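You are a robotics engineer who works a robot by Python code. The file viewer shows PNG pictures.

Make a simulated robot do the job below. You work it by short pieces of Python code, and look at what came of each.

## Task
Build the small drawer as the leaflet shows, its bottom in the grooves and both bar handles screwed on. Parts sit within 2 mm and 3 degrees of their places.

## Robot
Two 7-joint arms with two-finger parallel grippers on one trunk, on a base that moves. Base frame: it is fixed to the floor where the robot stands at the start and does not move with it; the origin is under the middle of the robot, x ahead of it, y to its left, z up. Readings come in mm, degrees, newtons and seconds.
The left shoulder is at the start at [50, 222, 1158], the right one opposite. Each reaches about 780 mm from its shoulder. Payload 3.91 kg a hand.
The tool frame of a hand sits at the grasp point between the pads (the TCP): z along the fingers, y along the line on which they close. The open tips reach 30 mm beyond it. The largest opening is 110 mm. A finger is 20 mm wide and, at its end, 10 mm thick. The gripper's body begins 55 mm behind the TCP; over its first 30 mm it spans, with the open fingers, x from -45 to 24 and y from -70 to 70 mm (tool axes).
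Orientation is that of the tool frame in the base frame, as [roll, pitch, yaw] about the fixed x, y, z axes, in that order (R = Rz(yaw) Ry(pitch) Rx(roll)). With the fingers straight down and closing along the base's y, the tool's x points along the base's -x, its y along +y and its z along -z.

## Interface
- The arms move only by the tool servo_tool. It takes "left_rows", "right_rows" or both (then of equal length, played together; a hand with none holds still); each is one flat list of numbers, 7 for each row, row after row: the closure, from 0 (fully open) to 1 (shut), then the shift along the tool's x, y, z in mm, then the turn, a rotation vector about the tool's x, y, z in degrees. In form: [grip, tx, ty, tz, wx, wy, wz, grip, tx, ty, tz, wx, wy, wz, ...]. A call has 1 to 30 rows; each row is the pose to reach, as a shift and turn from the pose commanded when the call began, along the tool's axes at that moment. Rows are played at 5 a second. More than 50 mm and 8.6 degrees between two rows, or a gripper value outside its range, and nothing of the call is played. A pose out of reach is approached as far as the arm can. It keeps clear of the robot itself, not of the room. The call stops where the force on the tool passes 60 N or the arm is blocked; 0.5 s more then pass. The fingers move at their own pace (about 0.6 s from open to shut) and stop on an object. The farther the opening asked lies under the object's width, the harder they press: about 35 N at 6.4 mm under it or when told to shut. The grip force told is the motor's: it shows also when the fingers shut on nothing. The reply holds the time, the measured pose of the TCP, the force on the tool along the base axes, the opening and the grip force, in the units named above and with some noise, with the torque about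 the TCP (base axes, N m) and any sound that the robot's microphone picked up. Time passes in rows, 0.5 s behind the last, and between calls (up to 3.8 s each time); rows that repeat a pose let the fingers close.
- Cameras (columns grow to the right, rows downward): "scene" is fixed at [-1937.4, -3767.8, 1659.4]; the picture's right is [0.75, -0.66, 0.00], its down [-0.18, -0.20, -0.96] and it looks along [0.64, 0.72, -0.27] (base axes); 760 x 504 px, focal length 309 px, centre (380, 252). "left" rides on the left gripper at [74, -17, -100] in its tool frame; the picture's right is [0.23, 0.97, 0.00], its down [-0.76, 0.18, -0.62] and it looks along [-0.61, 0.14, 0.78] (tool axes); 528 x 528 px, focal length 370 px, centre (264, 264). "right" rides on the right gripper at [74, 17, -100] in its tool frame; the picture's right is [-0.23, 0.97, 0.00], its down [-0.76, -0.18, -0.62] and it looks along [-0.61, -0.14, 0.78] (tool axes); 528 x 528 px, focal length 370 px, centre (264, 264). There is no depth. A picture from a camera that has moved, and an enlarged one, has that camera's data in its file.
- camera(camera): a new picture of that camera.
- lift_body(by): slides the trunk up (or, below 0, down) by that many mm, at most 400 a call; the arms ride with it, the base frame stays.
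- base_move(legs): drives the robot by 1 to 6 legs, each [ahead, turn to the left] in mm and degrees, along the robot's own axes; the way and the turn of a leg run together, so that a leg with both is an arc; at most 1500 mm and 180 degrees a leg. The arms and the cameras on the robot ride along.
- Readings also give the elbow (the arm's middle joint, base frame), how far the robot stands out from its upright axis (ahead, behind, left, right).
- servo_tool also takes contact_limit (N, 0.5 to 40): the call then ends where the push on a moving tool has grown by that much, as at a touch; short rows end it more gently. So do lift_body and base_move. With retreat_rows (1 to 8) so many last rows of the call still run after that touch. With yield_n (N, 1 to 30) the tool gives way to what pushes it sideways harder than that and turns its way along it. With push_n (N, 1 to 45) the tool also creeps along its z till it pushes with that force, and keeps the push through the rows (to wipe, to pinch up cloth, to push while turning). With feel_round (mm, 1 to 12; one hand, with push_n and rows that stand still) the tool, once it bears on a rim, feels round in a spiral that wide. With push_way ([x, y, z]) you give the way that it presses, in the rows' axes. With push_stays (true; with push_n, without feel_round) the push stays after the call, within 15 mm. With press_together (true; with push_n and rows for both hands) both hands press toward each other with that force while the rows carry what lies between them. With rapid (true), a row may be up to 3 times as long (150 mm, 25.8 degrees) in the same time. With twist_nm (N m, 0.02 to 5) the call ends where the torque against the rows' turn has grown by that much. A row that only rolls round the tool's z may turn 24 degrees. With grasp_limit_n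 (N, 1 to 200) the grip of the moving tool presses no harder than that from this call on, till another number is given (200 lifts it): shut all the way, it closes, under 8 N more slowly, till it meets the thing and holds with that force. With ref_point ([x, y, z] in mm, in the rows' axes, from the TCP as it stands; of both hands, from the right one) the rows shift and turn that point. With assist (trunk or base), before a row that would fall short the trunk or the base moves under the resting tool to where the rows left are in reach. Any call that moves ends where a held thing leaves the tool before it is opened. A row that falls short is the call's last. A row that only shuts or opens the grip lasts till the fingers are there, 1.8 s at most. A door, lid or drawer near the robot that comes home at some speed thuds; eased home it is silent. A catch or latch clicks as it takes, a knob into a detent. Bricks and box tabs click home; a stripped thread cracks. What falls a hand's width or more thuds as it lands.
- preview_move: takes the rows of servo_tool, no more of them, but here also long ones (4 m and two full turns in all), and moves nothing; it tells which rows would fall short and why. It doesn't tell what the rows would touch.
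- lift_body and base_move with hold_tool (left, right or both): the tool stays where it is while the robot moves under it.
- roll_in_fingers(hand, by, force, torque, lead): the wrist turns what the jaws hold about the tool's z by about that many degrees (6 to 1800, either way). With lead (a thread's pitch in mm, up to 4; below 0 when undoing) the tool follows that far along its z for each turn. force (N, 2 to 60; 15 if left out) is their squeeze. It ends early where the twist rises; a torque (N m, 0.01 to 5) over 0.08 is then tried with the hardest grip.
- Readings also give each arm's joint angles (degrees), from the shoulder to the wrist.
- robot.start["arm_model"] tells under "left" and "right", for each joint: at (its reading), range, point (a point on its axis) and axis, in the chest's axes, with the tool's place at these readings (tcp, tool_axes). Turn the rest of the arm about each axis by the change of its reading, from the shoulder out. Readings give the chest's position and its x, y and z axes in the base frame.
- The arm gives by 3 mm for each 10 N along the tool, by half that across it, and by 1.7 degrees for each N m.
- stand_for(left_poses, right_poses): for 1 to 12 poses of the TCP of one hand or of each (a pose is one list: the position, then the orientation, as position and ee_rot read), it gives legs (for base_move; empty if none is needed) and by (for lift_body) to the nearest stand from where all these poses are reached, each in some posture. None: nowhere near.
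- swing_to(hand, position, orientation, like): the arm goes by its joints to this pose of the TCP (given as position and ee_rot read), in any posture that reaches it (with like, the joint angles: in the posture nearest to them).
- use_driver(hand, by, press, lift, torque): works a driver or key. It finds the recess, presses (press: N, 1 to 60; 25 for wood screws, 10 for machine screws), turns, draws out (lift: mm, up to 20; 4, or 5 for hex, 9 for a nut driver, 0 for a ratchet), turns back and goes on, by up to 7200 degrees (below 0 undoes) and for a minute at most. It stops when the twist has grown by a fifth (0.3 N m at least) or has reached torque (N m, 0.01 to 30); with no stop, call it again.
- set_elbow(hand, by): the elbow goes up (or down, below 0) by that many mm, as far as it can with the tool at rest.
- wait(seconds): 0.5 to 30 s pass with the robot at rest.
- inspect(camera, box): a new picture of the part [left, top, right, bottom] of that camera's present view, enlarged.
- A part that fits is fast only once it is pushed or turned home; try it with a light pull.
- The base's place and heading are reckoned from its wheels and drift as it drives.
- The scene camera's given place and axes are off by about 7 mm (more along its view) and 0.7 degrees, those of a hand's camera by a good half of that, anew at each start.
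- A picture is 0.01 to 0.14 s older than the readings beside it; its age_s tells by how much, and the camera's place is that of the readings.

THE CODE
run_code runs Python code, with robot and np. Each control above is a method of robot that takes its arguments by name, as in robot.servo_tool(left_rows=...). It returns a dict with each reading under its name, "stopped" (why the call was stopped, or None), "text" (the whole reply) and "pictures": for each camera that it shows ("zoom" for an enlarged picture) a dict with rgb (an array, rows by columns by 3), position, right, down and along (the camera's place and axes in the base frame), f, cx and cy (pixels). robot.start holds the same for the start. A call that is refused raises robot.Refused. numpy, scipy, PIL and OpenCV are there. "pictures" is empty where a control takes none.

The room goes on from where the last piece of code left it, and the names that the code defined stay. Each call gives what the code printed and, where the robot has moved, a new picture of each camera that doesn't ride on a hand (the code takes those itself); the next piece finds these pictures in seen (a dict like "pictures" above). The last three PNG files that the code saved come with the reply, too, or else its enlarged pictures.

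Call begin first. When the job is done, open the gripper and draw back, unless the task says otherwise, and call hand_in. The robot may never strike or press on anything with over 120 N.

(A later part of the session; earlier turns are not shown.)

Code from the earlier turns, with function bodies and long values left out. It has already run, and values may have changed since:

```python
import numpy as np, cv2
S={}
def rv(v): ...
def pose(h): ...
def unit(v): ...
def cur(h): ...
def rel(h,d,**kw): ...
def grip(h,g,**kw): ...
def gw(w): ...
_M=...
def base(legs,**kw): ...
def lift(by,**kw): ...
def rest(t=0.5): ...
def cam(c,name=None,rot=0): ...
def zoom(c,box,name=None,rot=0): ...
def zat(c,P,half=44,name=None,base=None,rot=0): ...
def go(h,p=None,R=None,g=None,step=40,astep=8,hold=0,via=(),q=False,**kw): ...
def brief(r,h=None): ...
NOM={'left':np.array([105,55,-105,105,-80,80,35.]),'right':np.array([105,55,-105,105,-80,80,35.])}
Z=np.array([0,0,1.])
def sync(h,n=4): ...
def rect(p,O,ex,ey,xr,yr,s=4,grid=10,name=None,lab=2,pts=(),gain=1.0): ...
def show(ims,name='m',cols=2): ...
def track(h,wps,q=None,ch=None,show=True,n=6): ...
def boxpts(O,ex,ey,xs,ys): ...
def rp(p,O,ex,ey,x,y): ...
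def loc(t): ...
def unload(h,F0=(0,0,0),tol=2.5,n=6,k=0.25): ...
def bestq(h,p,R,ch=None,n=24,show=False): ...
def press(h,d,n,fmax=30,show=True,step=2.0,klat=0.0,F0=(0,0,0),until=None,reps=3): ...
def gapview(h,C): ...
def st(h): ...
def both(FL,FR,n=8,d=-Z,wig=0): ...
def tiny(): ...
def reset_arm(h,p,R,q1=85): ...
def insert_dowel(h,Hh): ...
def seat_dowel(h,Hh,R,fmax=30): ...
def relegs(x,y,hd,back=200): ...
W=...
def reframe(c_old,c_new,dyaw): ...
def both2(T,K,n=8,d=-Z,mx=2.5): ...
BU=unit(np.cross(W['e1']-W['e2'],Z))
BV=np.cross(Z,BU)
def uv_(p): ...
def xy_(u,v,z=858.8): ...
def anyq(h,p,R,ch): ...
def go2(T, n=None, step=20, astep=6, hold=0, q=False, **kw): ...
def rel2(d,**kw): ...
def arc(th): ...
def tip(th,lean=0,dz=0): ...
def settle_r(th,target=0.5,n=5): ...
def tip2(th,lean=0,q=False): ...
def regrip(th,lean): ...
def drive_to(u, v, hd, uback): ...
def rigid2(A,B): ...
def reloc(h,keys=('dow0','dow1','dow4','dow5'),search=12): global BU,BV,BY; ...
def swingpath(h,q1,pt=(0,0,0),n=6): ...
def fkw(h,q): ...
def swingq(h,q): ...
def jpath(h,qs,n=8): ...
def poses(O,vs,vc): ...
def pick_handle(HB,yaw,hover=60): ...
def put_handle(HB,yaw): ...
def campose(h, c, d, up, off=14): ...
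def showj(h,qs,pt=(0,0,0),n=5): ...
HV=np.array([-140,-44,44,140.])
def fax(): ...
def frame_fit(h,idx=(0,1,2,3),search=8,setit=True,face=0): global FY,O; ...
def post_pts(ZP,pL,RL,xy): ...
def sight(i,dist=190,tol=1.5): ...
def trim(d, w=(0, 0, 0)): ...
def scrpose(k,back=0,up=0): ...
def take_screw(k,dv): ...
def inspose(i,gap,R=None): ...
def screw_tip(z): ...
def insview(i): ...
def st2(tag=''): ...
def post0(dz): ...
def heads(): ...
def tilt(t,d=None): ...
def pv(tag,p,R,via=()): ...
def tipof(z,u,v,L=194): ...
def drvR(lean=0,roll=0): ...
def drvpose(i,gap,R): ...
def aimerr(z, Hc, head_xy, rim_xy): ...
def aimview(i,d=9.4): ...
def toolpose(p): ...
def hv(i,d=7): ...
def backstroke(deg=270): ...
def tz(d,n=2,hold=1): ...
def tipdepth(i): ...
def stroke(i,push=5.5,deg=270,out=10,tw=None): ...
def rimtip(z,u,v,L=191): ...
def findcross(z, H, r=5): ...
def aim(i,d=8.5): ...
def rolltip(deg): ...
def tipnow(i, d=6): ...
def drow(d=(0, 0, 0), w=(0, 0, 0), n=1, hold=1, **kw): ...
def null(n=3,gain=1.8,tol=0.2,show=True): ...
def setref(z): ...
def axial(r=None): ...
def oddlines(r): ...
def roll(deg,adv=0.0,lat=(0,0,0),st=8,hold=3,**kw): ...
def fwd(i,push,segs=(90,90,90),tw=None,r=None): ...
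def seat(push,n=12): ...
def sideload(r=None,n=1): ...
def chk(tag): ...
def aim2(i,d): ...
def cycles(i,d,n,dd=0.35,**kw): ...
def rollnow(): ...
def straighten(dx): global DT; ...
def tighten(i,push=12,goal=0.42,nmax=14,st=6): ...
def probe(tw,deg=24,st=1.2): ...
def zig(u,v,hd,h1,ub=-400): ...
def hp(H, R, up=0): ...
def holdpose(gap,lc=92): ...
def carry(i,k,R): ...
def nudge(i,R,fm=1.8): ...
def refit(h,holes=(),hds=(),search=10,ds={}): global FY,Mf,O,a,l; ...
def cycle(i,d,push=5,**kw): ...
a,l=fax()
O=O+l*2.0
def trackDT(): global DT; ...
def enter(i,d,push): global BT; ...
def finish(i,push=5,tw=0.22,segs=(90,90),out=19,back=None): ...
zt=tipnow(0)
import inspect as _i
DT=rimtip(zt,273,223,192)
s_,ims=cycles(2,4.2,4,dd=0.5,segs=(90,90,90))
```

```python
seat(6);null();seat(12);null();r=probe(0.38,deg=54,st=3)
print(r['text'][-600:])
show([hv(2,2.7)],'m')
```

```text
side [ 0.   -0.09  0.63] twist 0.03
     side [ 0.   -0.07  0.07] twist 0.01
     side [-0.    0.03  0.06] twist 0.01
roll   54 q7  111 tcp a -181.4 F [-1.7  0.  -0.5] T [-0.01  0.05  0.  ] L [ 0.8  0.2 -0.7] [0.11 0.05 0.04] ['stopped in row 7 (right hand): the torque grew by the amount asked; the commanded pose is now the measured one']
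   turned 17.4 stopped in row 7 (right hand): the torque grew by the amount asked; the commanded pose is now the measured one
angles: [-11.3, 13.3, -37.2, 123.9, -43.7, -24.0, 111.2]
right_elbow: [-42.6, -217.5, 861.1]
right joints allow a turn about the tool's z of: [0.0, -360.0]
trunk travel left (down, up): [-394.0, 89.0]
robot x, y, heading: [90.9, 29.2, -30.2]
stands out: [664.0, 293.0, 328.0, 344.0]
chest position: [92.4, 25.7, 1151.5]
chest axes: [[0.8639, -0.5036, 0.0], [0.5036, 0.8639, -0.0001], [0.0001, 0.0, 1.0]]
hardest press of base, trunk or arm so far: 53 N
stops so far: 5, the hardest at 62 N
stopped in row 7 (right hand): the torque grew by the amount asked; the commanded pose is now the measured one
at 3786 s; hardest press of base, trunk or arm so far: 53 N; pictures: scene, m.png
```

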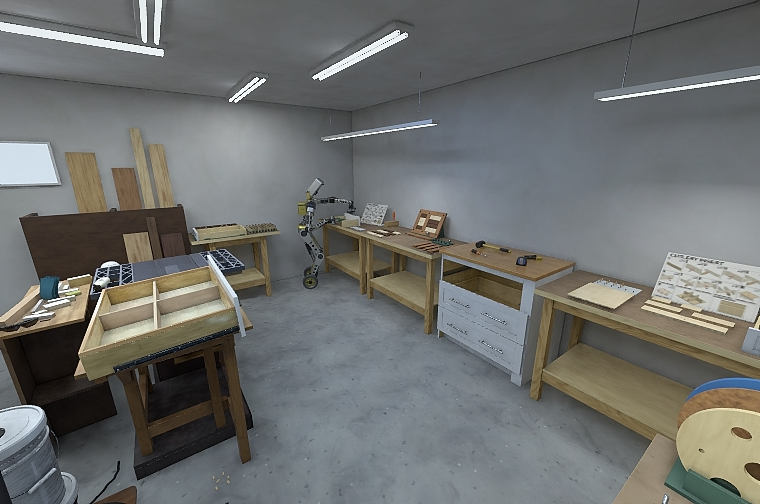

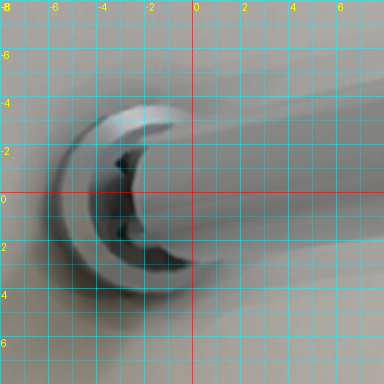

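```python
r=tz(-24,5);print(oddlines(r))
backstroke(rollnow()+32 if rollnow()>-30 else rollnow()+360+32)
print(rollnow());brief(rest())
p=cam('right',name='r0')
ims=[]
for i in range(4):
    H=O+l*HV[i]-a*2;z=zat('right',H,30);ims.append(rect(z,H,-l,-Z,(-14,14),(-14,14),14,2,lab=4))
show(ims,'m')
zl=cam('left',name='l0')
```

```text
[]
-32.48150749268318
L [664.1, -176.2, 951.4] [-179.5, -0.2, -97.2] F [-1.0, 0.5, -0.5] T [-0.03, 0.0, 0.03] w 10.7 g 35.3
R [399.3, -194.4, 921.8] [89.7, -57.8, 82.9] F [-0.3, 0.1, -0.2] T [0.01, 0.05, -0.06] w 26.5 g 34.4
at 3796 s; hardest press of base, trunk or arm so far: 53 N; pictures: scene, r0.png, m.png, l0.png
```

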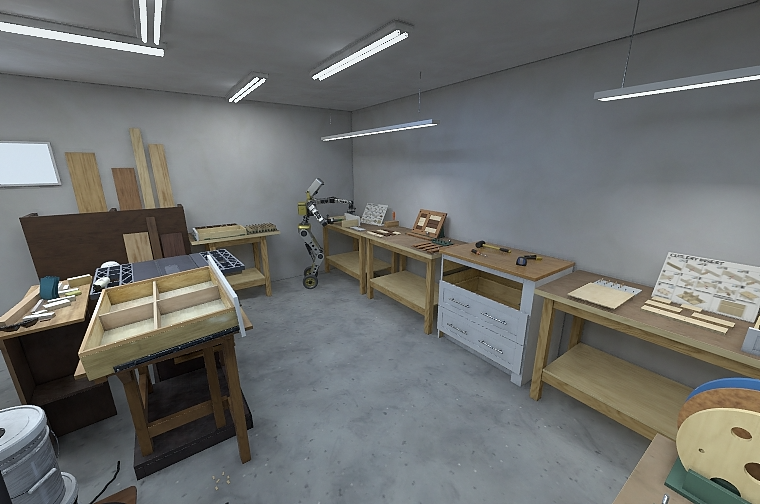

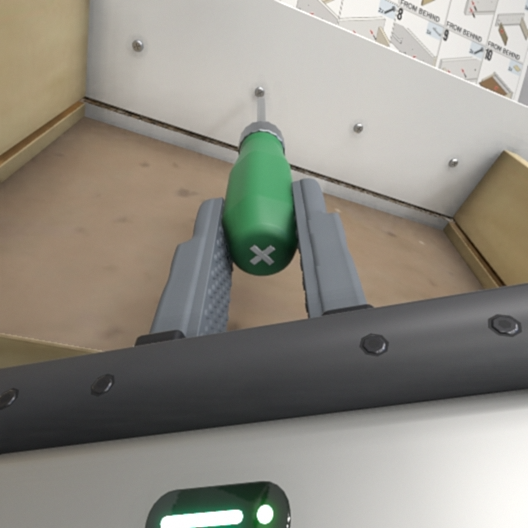

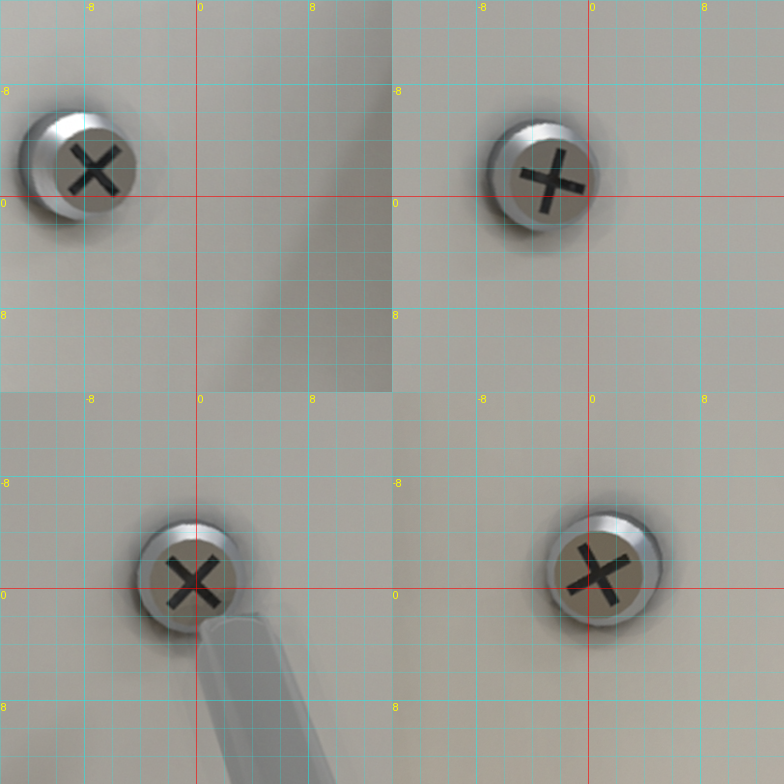

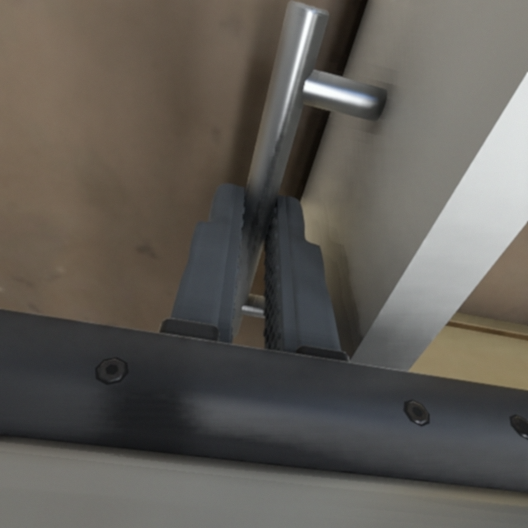

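```python
unload('left',F0=(0,0,-0.9))
grip('left',gw(30))
rel('left',[0,0,90])
p=cam('left',name='l0')
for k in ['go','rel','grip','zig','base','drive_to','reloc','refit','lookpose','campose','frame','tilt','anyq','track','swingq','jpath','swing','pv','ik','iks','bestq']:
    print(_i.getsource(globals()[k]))
print(W)
```

```text
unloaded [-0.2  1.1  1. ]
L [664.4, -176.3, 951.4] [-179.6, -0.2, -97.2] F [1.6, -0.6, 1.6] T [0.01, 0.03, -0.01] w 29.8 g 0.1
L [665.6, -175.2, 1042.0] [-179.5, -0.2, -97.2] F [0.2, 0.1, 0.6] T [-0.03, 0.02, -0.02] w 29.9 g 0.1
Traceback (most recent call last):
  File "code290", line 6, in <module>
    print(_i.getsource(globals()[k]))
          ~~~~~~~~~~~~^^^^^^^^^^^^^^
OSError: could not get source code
at 3799 s; hardest press of base, trunk or arm so far: 53 N; pictures: scene, l0.png
```

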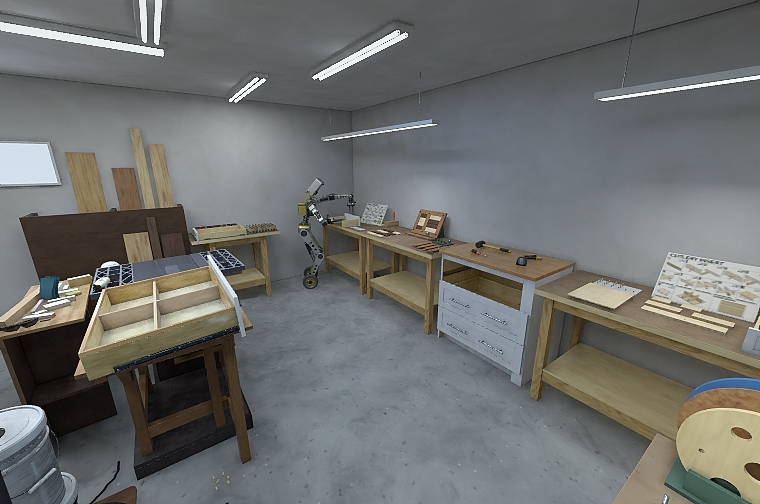

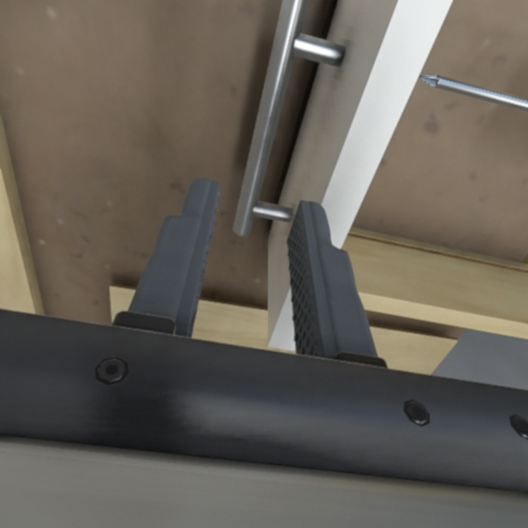

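```python
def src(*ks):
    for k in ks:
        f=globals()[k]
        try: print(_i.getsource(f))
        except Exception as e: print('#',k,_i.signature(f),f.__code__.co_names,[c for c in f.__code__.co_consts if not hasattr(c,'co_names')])
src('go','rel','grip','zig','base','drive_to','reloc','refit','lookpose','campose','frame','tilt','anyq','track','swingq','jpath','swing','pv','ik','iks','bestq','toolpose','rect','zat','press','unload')
print({k:(uv_(v).round(1),round(v[2],1)) for k,v in W.items()})
```

```text
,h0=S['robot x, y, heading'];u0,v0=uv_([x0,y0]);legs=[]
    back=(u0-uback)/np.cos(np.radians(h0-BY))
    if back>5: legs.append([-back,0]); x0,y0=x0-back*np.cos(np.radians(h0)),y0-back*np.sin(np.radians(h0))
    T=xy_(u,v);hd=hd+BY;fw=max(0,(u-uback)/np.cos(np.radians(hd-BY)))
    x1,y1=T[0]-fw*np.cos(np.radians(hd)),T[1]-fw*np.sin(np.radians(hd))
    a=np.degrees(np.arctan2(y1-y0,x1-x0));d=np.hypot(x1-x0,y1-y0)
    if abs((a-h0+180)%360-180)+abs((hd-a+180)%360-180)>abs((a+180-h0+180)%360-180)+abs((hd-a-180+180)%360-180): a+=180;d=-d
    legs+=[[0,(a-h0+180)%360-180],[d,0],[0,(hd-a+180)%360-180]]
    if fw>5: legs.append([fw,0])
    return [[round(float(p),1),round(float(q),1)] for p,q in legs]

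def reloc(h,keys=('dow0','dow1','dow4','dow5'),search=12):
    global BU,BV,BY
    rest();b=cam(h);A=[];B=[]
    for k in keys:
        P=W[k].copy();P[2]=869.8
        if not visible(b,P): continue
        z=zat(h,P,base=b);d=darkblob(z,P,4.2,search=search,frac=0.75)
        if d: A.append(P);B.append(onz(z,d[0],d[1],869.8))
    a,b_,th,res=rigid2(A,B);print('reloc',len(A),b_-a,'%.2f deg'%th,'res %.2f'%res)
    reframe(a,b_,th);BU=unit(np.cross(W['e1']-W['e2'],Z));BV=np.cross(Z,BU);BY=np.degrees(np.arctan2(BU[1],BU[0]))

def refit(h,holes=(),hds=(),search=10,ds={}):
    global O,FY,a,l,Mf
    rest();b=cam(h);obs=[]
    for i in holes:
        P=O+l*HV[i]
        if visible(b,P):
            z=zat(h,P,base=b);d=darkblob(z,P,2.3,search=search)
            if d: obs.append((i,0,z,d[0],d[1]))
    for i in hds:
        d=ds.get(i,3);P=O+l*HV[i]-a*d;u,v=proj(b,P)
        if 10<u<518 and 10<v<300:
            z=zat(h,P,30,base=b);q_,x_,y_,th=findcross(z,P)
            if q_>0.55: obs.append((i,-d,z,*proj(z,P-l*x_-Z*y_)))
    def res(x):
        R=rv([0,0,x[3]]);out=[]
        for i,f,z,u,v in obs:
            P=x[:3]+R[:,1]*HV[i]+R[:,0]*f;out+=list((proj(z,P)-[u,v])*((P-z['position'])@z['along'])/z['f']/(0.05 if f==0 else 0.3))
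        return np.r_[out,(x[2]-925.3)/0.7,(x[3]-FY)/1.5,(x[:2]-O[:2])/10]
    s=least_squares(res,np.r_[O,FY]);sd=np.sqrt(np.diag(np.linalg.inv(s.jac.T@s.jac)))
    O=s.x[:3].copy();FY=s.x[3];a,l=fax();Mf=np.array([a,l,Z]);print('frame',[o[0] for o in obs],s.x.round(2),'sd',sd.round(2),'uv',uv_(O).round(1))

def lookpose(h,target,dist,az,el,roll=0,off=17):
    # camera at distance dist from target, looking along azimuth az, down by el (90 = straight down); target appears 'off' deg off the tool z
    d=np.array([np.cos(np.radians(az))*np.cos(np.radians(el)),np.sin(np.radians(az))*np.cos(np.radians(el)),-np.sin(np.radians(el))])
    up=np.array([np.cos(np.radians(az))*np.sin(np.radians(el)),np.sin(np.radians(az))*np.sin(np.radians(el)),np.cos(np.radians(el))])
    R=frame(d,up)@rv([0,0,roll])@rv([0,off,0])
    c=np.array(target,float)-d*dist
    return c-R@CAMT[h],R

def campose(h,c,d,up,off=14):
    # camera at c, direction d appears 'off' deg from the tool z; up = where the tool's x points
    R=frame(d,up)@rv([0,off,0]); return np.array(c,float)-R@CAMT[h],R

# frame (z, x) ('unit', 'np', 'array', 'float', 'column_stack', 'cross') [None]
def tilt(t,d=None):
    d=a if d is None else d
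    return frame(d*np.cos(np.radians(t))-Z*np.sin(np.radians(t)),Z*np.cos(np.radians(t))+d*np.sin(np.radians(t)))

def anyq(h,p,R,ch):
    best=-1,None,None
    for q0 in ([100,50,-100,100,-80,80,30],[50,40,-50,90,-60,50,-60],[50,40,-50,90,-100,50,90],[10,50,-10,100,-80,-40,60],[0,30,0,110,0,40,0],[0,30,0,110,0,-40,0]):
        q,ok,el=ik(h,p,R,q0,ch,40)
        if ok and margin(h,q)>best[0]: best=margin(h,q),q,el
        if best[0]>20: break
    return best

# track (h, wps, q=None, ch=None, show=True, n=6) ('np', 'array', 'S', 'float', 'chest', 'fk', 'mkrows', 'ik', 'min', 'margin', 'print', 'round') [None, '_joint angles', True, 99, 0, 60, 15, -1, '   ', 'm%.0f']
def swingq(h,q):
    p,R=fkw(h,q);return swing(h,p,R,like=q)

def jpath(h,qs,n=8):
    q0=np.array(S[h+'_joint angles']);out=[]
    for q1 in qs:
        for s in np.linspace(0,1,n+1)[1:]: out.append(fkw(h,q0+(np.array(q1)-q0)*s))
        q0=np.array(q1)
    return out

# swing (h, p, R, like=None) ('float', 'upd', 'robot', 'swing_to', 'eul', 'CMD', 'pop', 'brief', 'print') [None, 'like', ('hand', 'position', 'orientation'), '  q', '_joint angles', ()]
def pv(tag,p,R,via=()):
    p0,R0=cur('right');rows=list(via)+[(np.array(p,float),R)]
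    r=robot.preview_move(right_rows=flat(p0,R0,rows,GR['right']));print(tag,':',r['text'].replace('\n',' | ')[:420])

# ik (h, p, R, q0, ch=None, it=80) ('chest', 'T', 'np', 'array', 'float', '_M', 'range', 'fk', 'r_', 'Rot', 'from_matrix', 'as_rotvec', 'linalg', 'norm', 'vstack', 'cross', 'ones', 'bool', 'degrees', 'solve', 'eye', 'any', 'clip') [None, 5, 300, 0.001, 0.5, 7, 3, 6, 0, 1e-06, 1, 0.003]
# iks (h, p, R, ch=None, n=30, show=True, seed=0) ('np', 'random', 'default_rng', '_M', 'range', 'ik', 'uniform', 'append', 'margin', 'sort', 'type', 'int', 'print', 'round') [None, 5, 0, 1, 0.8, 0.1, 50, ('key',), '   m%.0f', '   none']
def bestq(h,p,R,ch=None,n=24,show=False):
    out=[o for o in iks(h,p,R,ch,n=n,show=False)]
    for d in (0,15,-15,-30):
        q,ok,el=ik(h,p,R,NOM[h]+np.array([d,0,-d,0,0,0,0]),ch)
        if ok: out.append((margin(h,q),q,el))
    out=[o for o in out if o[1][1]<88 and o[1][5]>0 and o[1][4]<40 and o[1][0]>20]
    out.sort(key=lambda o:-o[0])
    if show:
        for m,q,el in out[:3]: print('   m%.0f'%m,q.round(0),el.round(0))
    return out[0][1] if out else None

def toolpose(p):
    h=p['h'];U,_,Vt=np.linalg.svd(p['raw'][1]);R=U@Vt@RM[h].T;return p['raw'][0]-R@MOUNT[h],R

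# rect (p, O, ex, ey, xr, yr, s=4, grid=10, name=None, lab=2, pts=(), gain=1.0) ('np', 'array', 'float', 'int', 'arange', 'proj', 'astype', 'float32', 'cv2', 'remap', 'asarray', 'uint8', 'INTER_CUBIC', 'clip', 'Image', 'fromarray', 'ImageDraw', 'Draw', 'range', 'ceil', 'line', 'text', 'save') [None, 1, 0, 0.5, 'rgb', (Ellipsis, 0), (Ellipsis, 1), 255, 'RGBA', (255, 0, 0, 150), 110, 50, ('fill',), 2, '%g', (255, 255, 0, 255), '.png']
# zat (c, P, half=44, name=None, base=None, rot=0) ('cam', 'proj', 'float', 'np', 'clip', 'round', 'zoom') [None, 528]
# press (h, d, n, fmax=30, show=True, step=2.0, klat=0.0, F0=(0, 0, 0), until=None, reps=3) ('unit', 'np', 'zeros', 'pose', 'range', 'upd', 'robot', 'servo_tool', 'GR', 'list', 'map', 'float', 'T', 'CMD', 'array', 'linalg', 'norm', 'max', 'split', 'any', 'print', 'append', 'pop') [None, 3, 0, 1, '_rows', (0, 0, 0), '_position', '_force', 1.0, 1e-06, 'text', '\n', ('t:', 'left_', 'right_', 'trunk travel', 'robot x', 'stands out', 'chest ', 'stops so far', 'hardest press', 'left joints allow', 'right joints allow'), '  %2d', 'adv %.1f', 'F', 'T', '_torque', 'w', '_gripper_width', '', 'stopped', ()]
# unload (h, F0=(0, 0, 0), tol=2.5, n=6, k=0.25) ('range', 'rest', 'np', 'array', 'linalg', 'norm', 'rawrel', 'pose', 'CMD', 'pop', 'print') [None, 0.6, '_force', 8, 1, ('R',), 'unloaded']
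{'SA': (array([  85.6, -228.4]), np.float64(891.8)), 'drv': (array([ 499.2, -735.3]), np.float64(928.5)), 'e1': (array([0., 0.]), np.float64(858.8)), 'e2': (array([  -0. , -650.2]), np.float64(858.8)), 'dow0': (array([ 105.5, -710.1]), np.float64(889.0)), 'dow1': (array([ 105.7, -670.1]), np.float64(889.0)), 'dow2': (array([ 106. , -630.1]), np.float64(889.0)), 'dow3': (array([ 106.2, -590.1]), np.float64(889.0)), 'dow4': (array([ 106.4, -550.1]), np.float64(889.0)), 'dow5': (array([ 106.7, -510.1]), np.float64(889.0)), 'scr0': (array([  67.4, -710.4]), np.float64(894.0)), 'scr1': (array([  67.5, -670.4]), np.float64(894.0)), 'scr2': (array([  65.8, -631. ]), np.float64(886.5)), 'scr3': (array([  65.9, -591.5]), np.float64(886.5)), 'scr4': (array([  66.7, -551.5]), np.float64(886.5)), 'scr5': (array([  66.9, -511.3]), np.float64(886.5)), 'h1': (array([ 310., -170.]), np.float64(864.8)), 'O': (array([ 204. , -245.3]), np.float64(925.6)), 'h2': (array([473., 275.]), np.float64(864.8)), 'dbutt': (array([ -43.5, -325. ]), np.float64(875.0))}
at 3799 s; hardest press of base, trunk or arm so far: 53 N; pictures: none, as the robot has not moved
```

```python
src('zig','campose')
pL,RL=cur('left')
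P1=xy_(230,-60,1200);
track('left',[(P1,RL)])
r=go('left',P1,RL)
p=cam('left',name='l0')
im=rect(p,xy_(0,0,881),-BV,-BU,(-420,220),(-620,80),1.2,50,lab=2);show([im],'m',1)
```

```text
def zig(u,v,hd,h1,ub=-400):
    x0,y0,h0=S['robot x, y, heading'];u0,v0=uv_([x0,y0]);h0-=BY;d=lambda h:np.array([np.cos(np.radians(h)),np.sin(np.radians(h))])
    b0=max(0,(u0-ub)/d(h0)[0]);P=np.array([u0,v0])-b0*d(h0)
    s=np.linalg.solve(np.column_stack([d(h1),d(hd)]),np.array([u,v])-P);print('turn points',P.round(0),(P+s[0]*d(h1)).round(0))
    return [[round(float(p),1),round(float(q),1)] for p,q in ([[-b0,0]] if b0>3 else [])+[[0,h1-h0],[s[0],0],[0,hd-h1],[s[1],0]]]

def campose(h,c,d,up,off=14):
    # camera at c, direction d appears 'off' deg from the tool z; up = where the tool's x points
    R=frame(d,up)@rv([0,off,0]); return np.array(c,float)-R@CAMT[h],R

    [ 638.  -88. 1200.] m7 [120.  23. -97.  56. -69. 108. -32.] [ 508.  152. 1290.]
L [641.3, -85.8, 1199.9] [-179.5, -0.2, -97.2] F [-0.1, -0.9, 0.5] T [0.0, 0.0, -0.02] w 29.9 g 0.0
at 3801 s; hardest press of base, trunk or arm so far: 53 N; pictures: scene, l0.png, m.png
```

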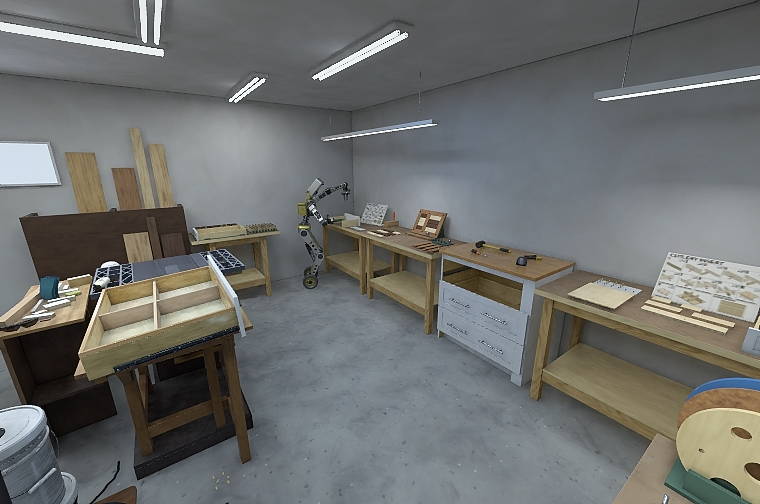

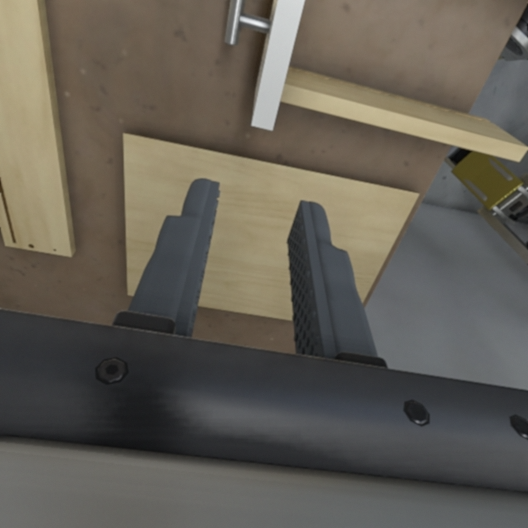

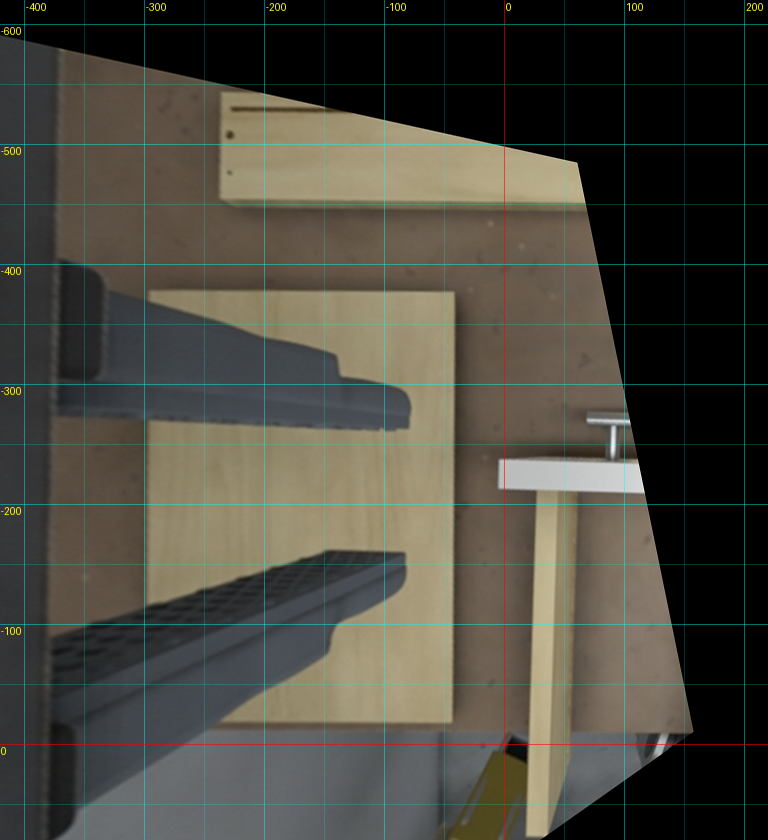

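```python
refit('right',hds=(0,1,2,3),ds={0:2.7,1:2.7,2:2.7,3:2.7})
pR,RR=cur('right')
Rn=tilt(2,BU)@rv([0,0,-30])
P1=pR-a*25+Z*120
track('right',[(pR-a*25,RR),(P1,Rn)])
print(_M if False else '')
print(S['robot x, y, heading'],uv_(S['robot x, y, heading'][:2]),S['left_joint angles'],S['right_joint angles'])
print(robot.start['arm_model']['left'].keys() if isinstance(robot.start['arm_model']['left'],dict) else robot.start['arm_model']['left'])
for h in ('left','right'):
    print([j['range'] for j in robot.start['arm_model'][h]['joints']] if 'joints' in robot.start['arm_model'][h] else robot.start['arm_model'][h])
print(NOM)
```

```text
frame [1, 2, 3] [ 604.06 -262.46  924.57   -8.69] sd [0.75 0.25 0.2  0.45] uv [ 213.2 -236.7]
    [ 375. -191.  922.] m14 [  35.   42.  -97.  130.  -61.  -71. -118.] [  48. -417.  958.]
    [ 375. -191. 1042.] m-1 [  39.   38.  -80.  144.  -37.  -72. -137.] [  74. -417.  962.]

[90.9, 29.2, -30.2] [-325.68    4.24] [119.3, 22.5, -96.4, 55.2, -70.4, 108.9, -32.6] [37.8, 39.2, -94.5, 126.8, -56.8, -68.7, -117.8]
dict_keys(['at', 'range', 'point', 'axis', 'slides', 'tcp', 'tool_axes'])
{'at': [114.99, 8.69, -81.49, 79.55, -67.17, 105.64, -104.09], 'range': [[-66.0, 170.0], [-23.0, 147.0], [-147.0, 147.0], [2.0, 144.0], [-164.0, 164.0], [-115.0, 115.0], [-172.0, 172.0]], 'point': [[50.0, 157.8, 0.0], [50.0, 222.2, 0.0], [130.0, 235.7, 37.3], [318.1, 247.6, 128.2], [357.0, 168.1, 160.6], [402.9, -14.8, 213.4], [403.0, -14.8, 158.4]], 'axis': [[0.0, -1.0, 0.0], [-0.4225, 0.0, 0.9064], [-0.896, -0.151, -0.4177], [0.4381, -0.1463, -0.8869], [-0.2342, 0.934, -0.2698], [0.9699, 0.2436, 0.0014], [-0.0015, -0.0001, 1.0]], 'slides': [False, False, False, False, False, False, False], 'tcp': [403.2, -14.8, 23.4], 'tool_axes': [[-1.0, -0.0002, -0.0015],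 [-0.0002, 1.0, 0.0001], [0.0015, 0.0001, -1.0]]}
{'at': [-2.17, 103.9, 32.97, 132.07, -58.54, 101.96, -130.1], 'range': [[-66.0, 170.0], [-23.0, 147.0], [-147.0, 147.0], [2.0, 144.0], [-164.0, 164.0], [-115.0, 115.0], [-172.0, 172.0]], 'point': [[50.0, -157.8, 0.0], [50.0, -222.2, 0.0], [50.8, -308.9, 21.4], [69.9, -508.5, 81.4], [139.7, -452.3, 110.7], [263.3, -305.9, 151.3], [263.3, -305.9, 96.3]], 'axis': [[0.0, -1.0, 0.0], [-0.9993, 0.0, 0.0379], [0.0091, -0.9707, 0.24], [-0.513, 0.2015, 0.8344], [0.631, 0.7475, 0.2074], [-0.7641, 0.6451, 0.0], [0.0001, 0.0001, -1.0]], 'slides': [False, False, False, False, False, False, False], 'tcp': [263.3, -305.9, -38.7], 'tool_axes': [[-1.0, 0.0012, -0.0001], [0.0012, 1.0, 0.0001], [0.0001, 0.0001, -1.0]]}
{'left': array([ 105.,   55., -105.,  105.,  -80.,   80.,   35.]), 'right': array([ 105.,   55., -105.,  105.,  -80.,   80.,   35.])}
at 3801 s; hardest press of base, trunk or arm so far: 53 N; pictures: scene, 5339_zoom.png, 5340_zoom.png, 5341_zoom.png
```

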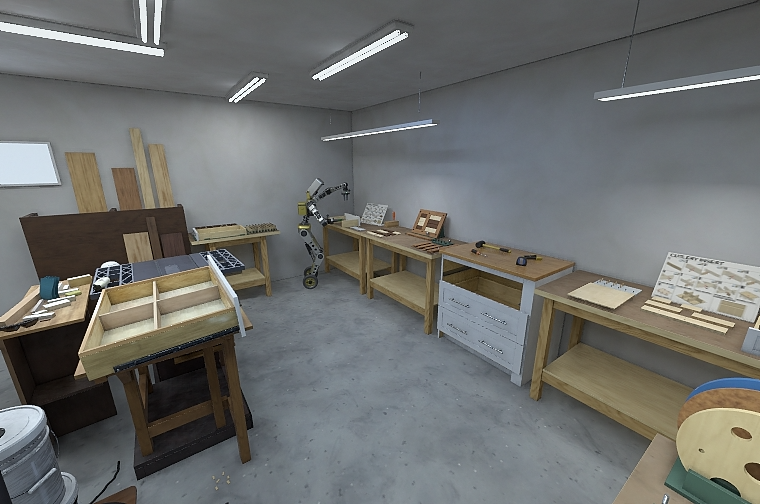

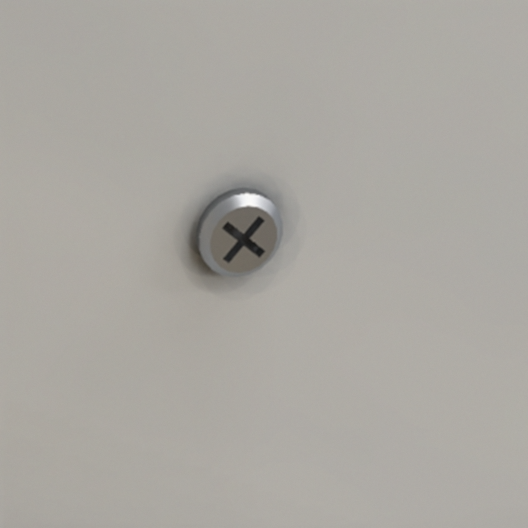

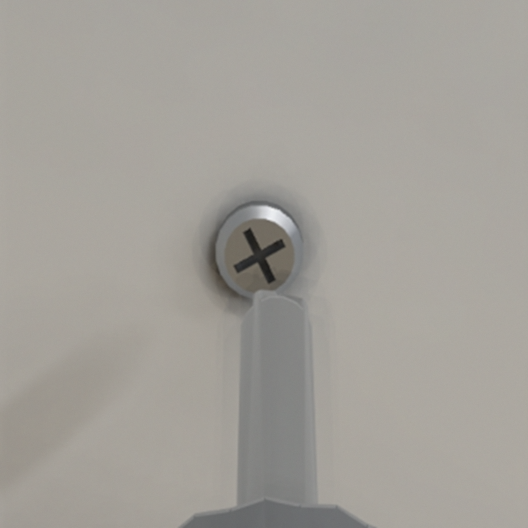

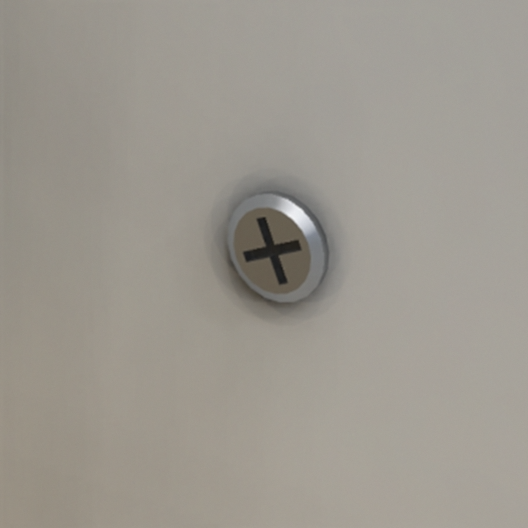

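```python
rel('right',-a*15)
lift(80)
hd=np.radians(S['robot x, y, heading'][2]);fw=np.array([np.cos(hd),np.sin(hd),0]);lf=np.cross(Z,fw);B0=np.r_[S['robot x, y, heading'][:2],0]
Rl=tilt(65,fw);Pl=B0+fw*430+lf*170+Z*1230
q=bestq('left',Pl,Rl,show=True)
print([ (p.round(0)) for p,R in jpath('left',[q],5)])
legs=zig(-420,-570,0,-80,ub=-420);print(legs)
```

```text
R [384.7, -191.1, 922.0] [89.6, -57.8, 82.9] F [-0.6, 0.4, -0.7] T [0.01, 0.08, -0.01] w 26.5 g 34.6
L [643.9, -87.9, 1277.3] [-179.5, -0.2, -97.2] F [0.8, -0.5, -0.1] T [0.0, -0.01, -0.02] w 29.9 g 0.1
R [385.8, -191.8, 1002.1] [89.7, -57.8, 82.8] F [-0.2, 0.5, -1.0] T [0.0, 0.07, 0.04] w 26.5 g 34.8
chest [91.9, 25.3, 1232.2] [-474.0, 9.0]
   m28 [ 136.   47. -109.  116.  -79.   81.   66.] [ 485.  288. 1384.]
   m27 [125.  48. -96. 116. -83.  88.  67.] [ 504.  284. 1353.]
   m24 [ 146.   43. -122.  116.  -73.   73.   64.] [ 461.  288. 1416.]
[array([ 636.,  -79., 1278.]), array([ 623.,  -71., 1272.]), array([ 604.,  -62., 1262.]), array([ 579.,  -52., 1248.]), array([ 548.,  -40., 1230.])]
turn points [-420.   48.] [-311. -570.]
[[-103.8, 0.0], [0.0, -55.3], [627.1, 0.0], [0.0, 80.0], [-108.9, 0.0]]
at 3803 s; hardest press of base, trunk or arm so far: 53 N; pictures: scene
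```

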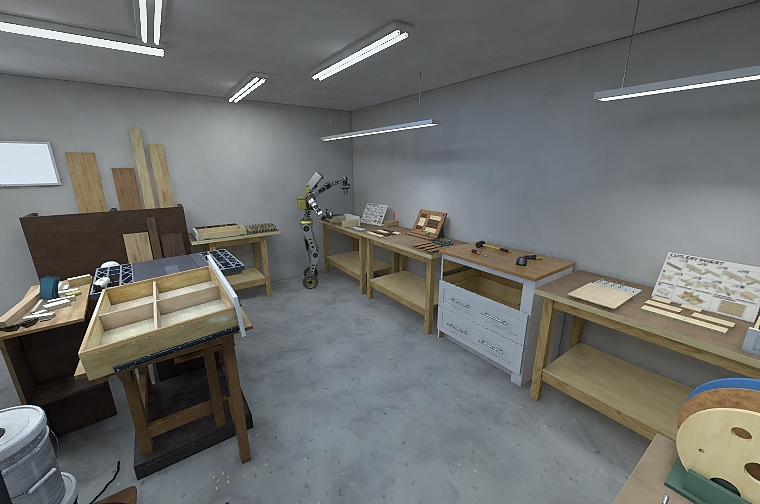

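```python
swingq('left',[110,48,-85,112,-85,92,55])
legs=zig(-420,-570,0,-90,ub=-420);print(legs)
base(legs)
p=cam('left',name='l0');p2=cam('right',name='r0')
```

```text
L [554.2, -50.7, 1198.3] [179.5, -18.8, -40.1] F [-0.7, 1.0, -0.4] T [0.0, 0.02, 0.03] w 29.9 g 0.1
  q [111.4, 47.8, -86.5, 111.7, -84.4, 91.2, 54.8]
turn points [-420.   48.] [-420. -570.]
[[-103.8, 0.0], [0.0, -65.3], [617.6, 0.0], [0.0, 90.0], [-0.0, 0.0]]
L [387.5, -399.1, 1197.0] [179.5, -18.8, -15.2] F [-0.1, -0.5, 0.3] T [-0.02, -0.02, 0.01] w 29.9 g 0.1
R [295.2, -601.4, 1002.2] [89.6, -57.8, 108.0] F [-0.4, 0.0, -1.1] T [-0.03, 0.06, 0.02] w 26.5 g 35.1
base [-65.7, -530.8, -5.1] [-62.9, -528.5, 1229.4] [498.0, 293.0, 491.0, 461.0]
at 3817 s; hardest press of base, trunk or arm so far: 53 N; pictures: scene, l0.png, r0.png
```

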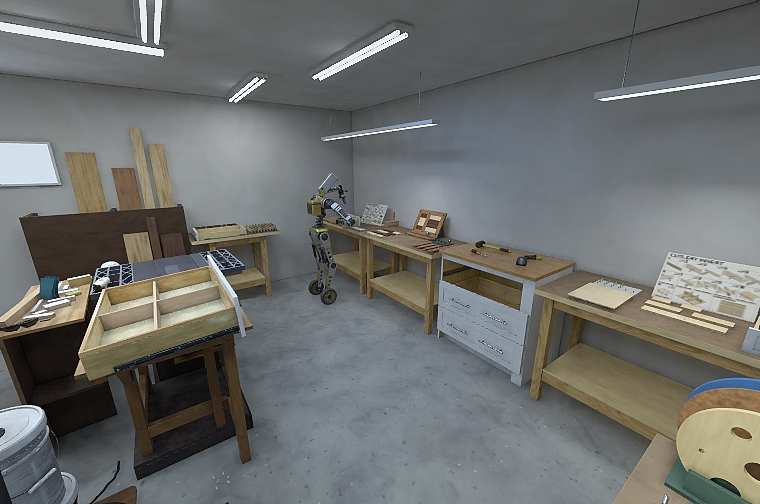

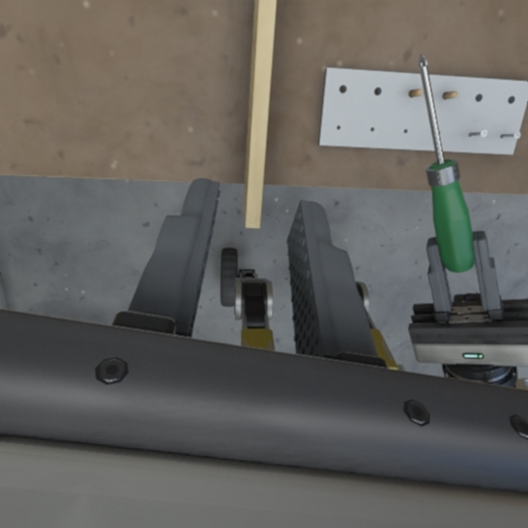

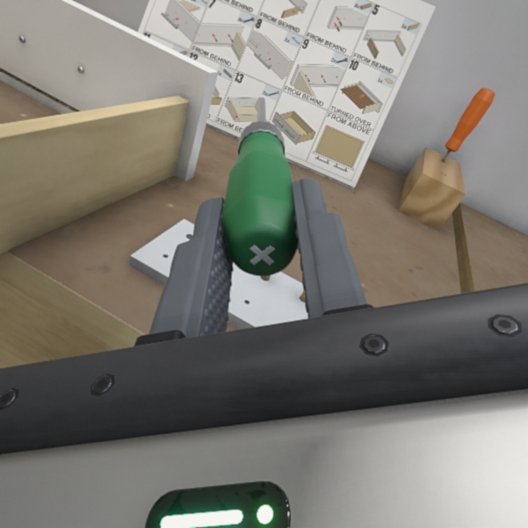

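```python
reloc('left',search=16)
Rl=tilt(35,unit(BU*1-BV*0.35));Pl=xy_(30,-520,1200)
track('left',[(Pl,Rl)])
go('left',Pl,Rl)
p=cam('left',name='l0')
im=rect(p,xy_(0,0,858.8),-BV,-BU,(400,1200),(-650,100),1.0,50,lab=2);show([im],'m',1)
z=zoom('right',[270,20,420,170],name='z1')
```

```text
reloc 4 [-10.47   5.1 ] 0.34 deg res 0.12
    [ 383. -522. 1200.] m15 [ 108.   37.  -90.  129. -126.   75.   80.] [ 257. -169. 1307.]
L [383.8, -522.6, 1200.7] [179.9, -54.8, -24.5] F [0.1, 0.3, -0.2] T [0.01, 0.05, -0.02] w 29.9 g 0.1
at 3819 s; hardest press of base, trunk or arm so far: 53 N; pictures: scene, l0.png, m.png, z1.png
```

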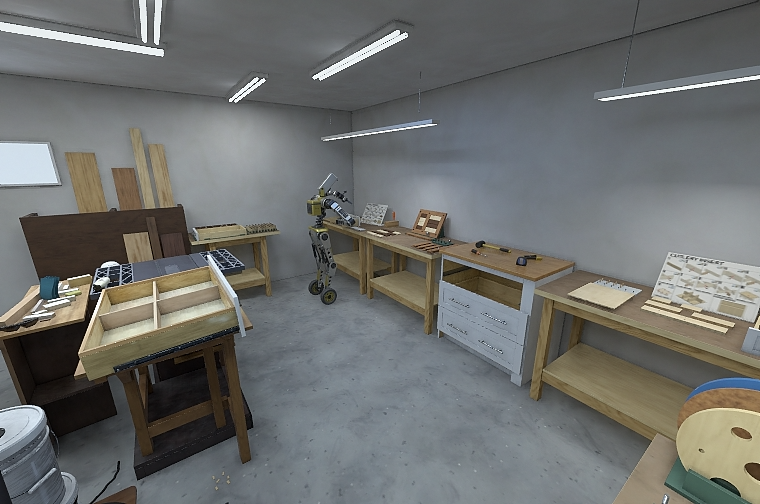

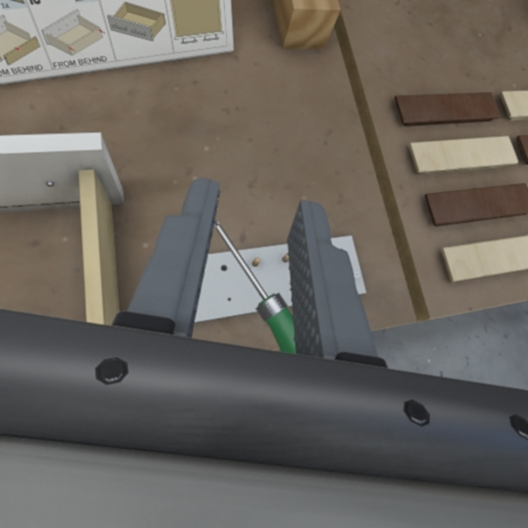

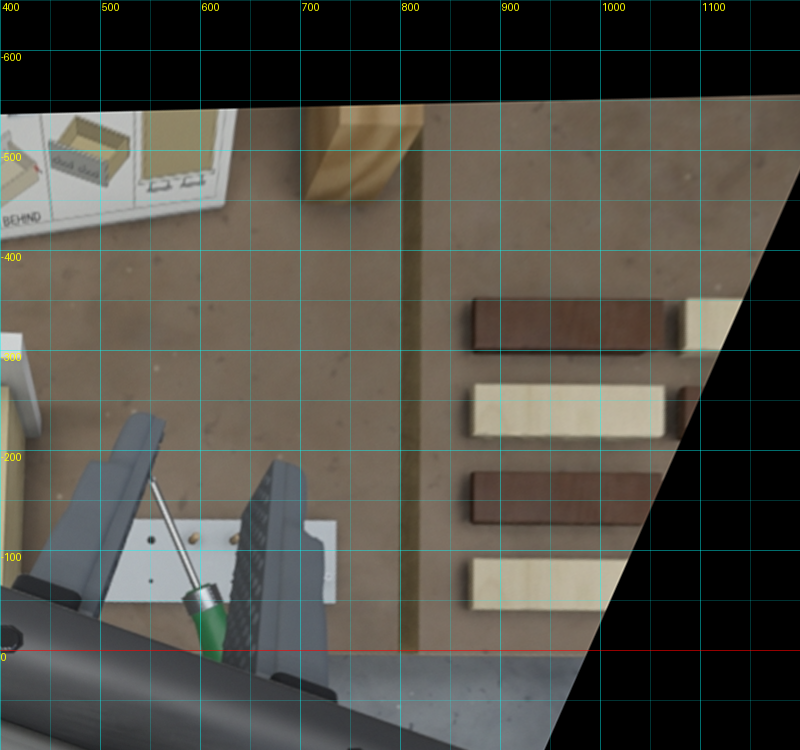

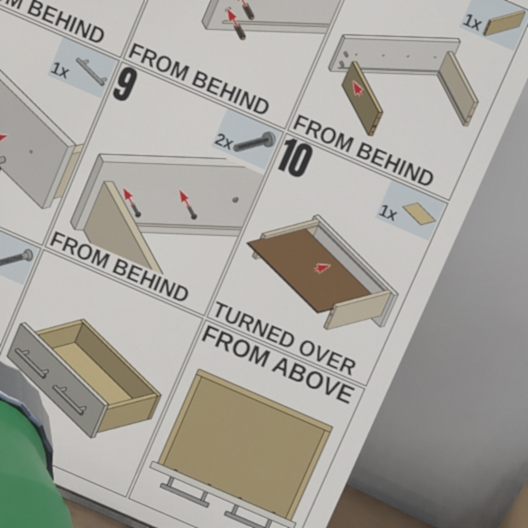

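```python
RPK=tilt(2,BU)@rv([0,0,-30])
P1=xy_(-41,-766,1002)
track('right',[(P1,RPK)])
pv('hover',P1,RPK)
go('right',P1,RPK)
lift(-70)
P2=xy_(-41,-766,900);track('right',[(P2,RPK),(xy_(-41,-766,876),RPK)])
go('right',P2,RPK)
Rl=tilt(38,unit(BU*1-BV*0.9));Pl=xy_(-40,-600,1120);track('left',[(Pl,Rl)])
p=cam('right',name='r0')
```

```text
[ 291. -761. 1002.] m8 [  32.   61.  -91.  136.  -58.  -82. -107.] [   30. -1011.  1091.]
hover : every row is in reach
R [290.6, -761.2, 1003.8] [94.2, -60.1, 81.3] F [1.0, 0.7, -0.4] T [0.0, 0.08, -0.01] w 26.5 g 34.9
L [383.5, -522.4, 1132.0] [179.8, -54.7, -24.2] F [-0.4, -0.4, 1.1] T [0.01, -0.01, -0.01] w 29.9 g 0.1
R [291.1, -760.5, 934.2] [94.1, -59.9, 81.5] F [0.6, -0.2, -1.4] T [0.0, 0.05, 0.02] w 26.5 g 34.2
chest [-63.9, -529.4, 1161.4] [-402.0, 80.0]
    [ 291. -761.  900.] m15 [  30.   58.  -93.  129.  -61.  -82. -103.] [   31. -1004.  1010.]
    [ 291. -761.  876.] m20 [ 29.  56. -94. 124. -63. -82. -99.] [  31. -998. 1000.]
R [289.9, -757.7, 898.4] [94.1, -60.0, 81.0] F [-1.0, 1.3, -1.9] T [0.0, 0.04, -0.04] w 26.5 g 34.9
    [ 307. -595. 1120.] m12 [ 106.   30.  -87.  132. -121.   66.   72.] [ 273. -205. 1238.]
at 3822 s; hardest press of base, trunk or arm so far: 53 N; pictures: scene, r0.png
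```

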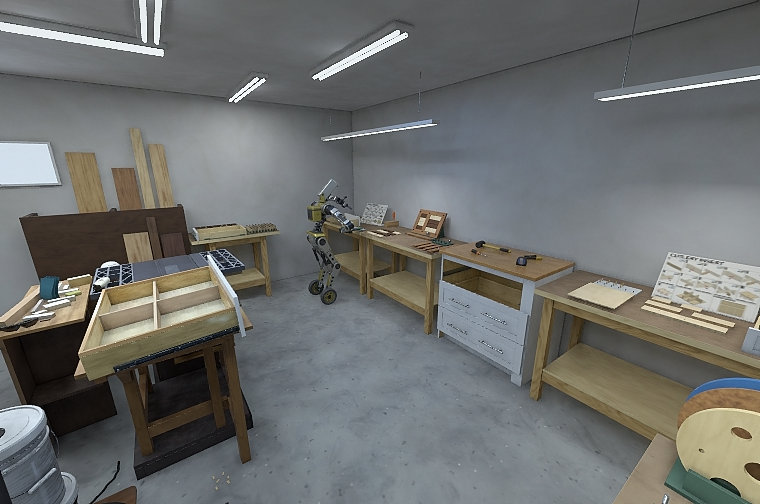

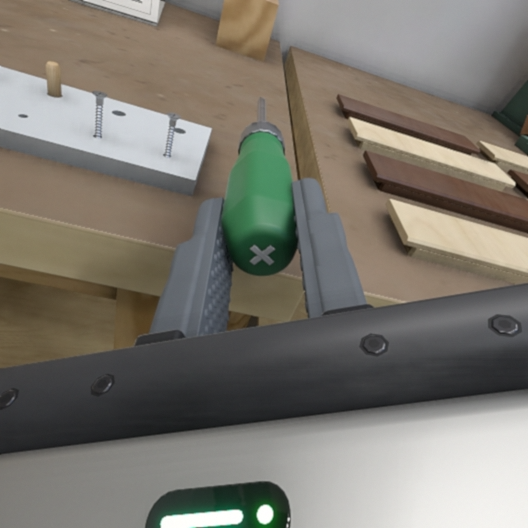

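```python
go('left',Pl,Rl)
p=cam('left',name='l0')
pR,RR=pose('right')
im=rect(p,xy_(0,0,858.8),-BV,-BU,(650,880),(-200,80),3,10,lab=5);im2=rect(p,xy_(0,0,898),-BV,-BU,(650,880),(-200,80),3,10,lab=5);show([im,im2],'m',2)
print(uv_(pR),uv_(pR+RR@DT),(pR+RR@DT)[2])
```

```text
L [306.3, -595.6, 1119.5] [-179.5, -52.4, -47.6] F [-0.3, -0.5, 0.1] T [0.01, -0.05, 0.02] w 29.9 g 0.1
[ -41.68 -763.45] [ 150.26 -763.96] 893.7654137034035
at 3823 s; hardest press of base, trunk or arm so far: 53 N; pictures: scene, l0.png, m.png
```

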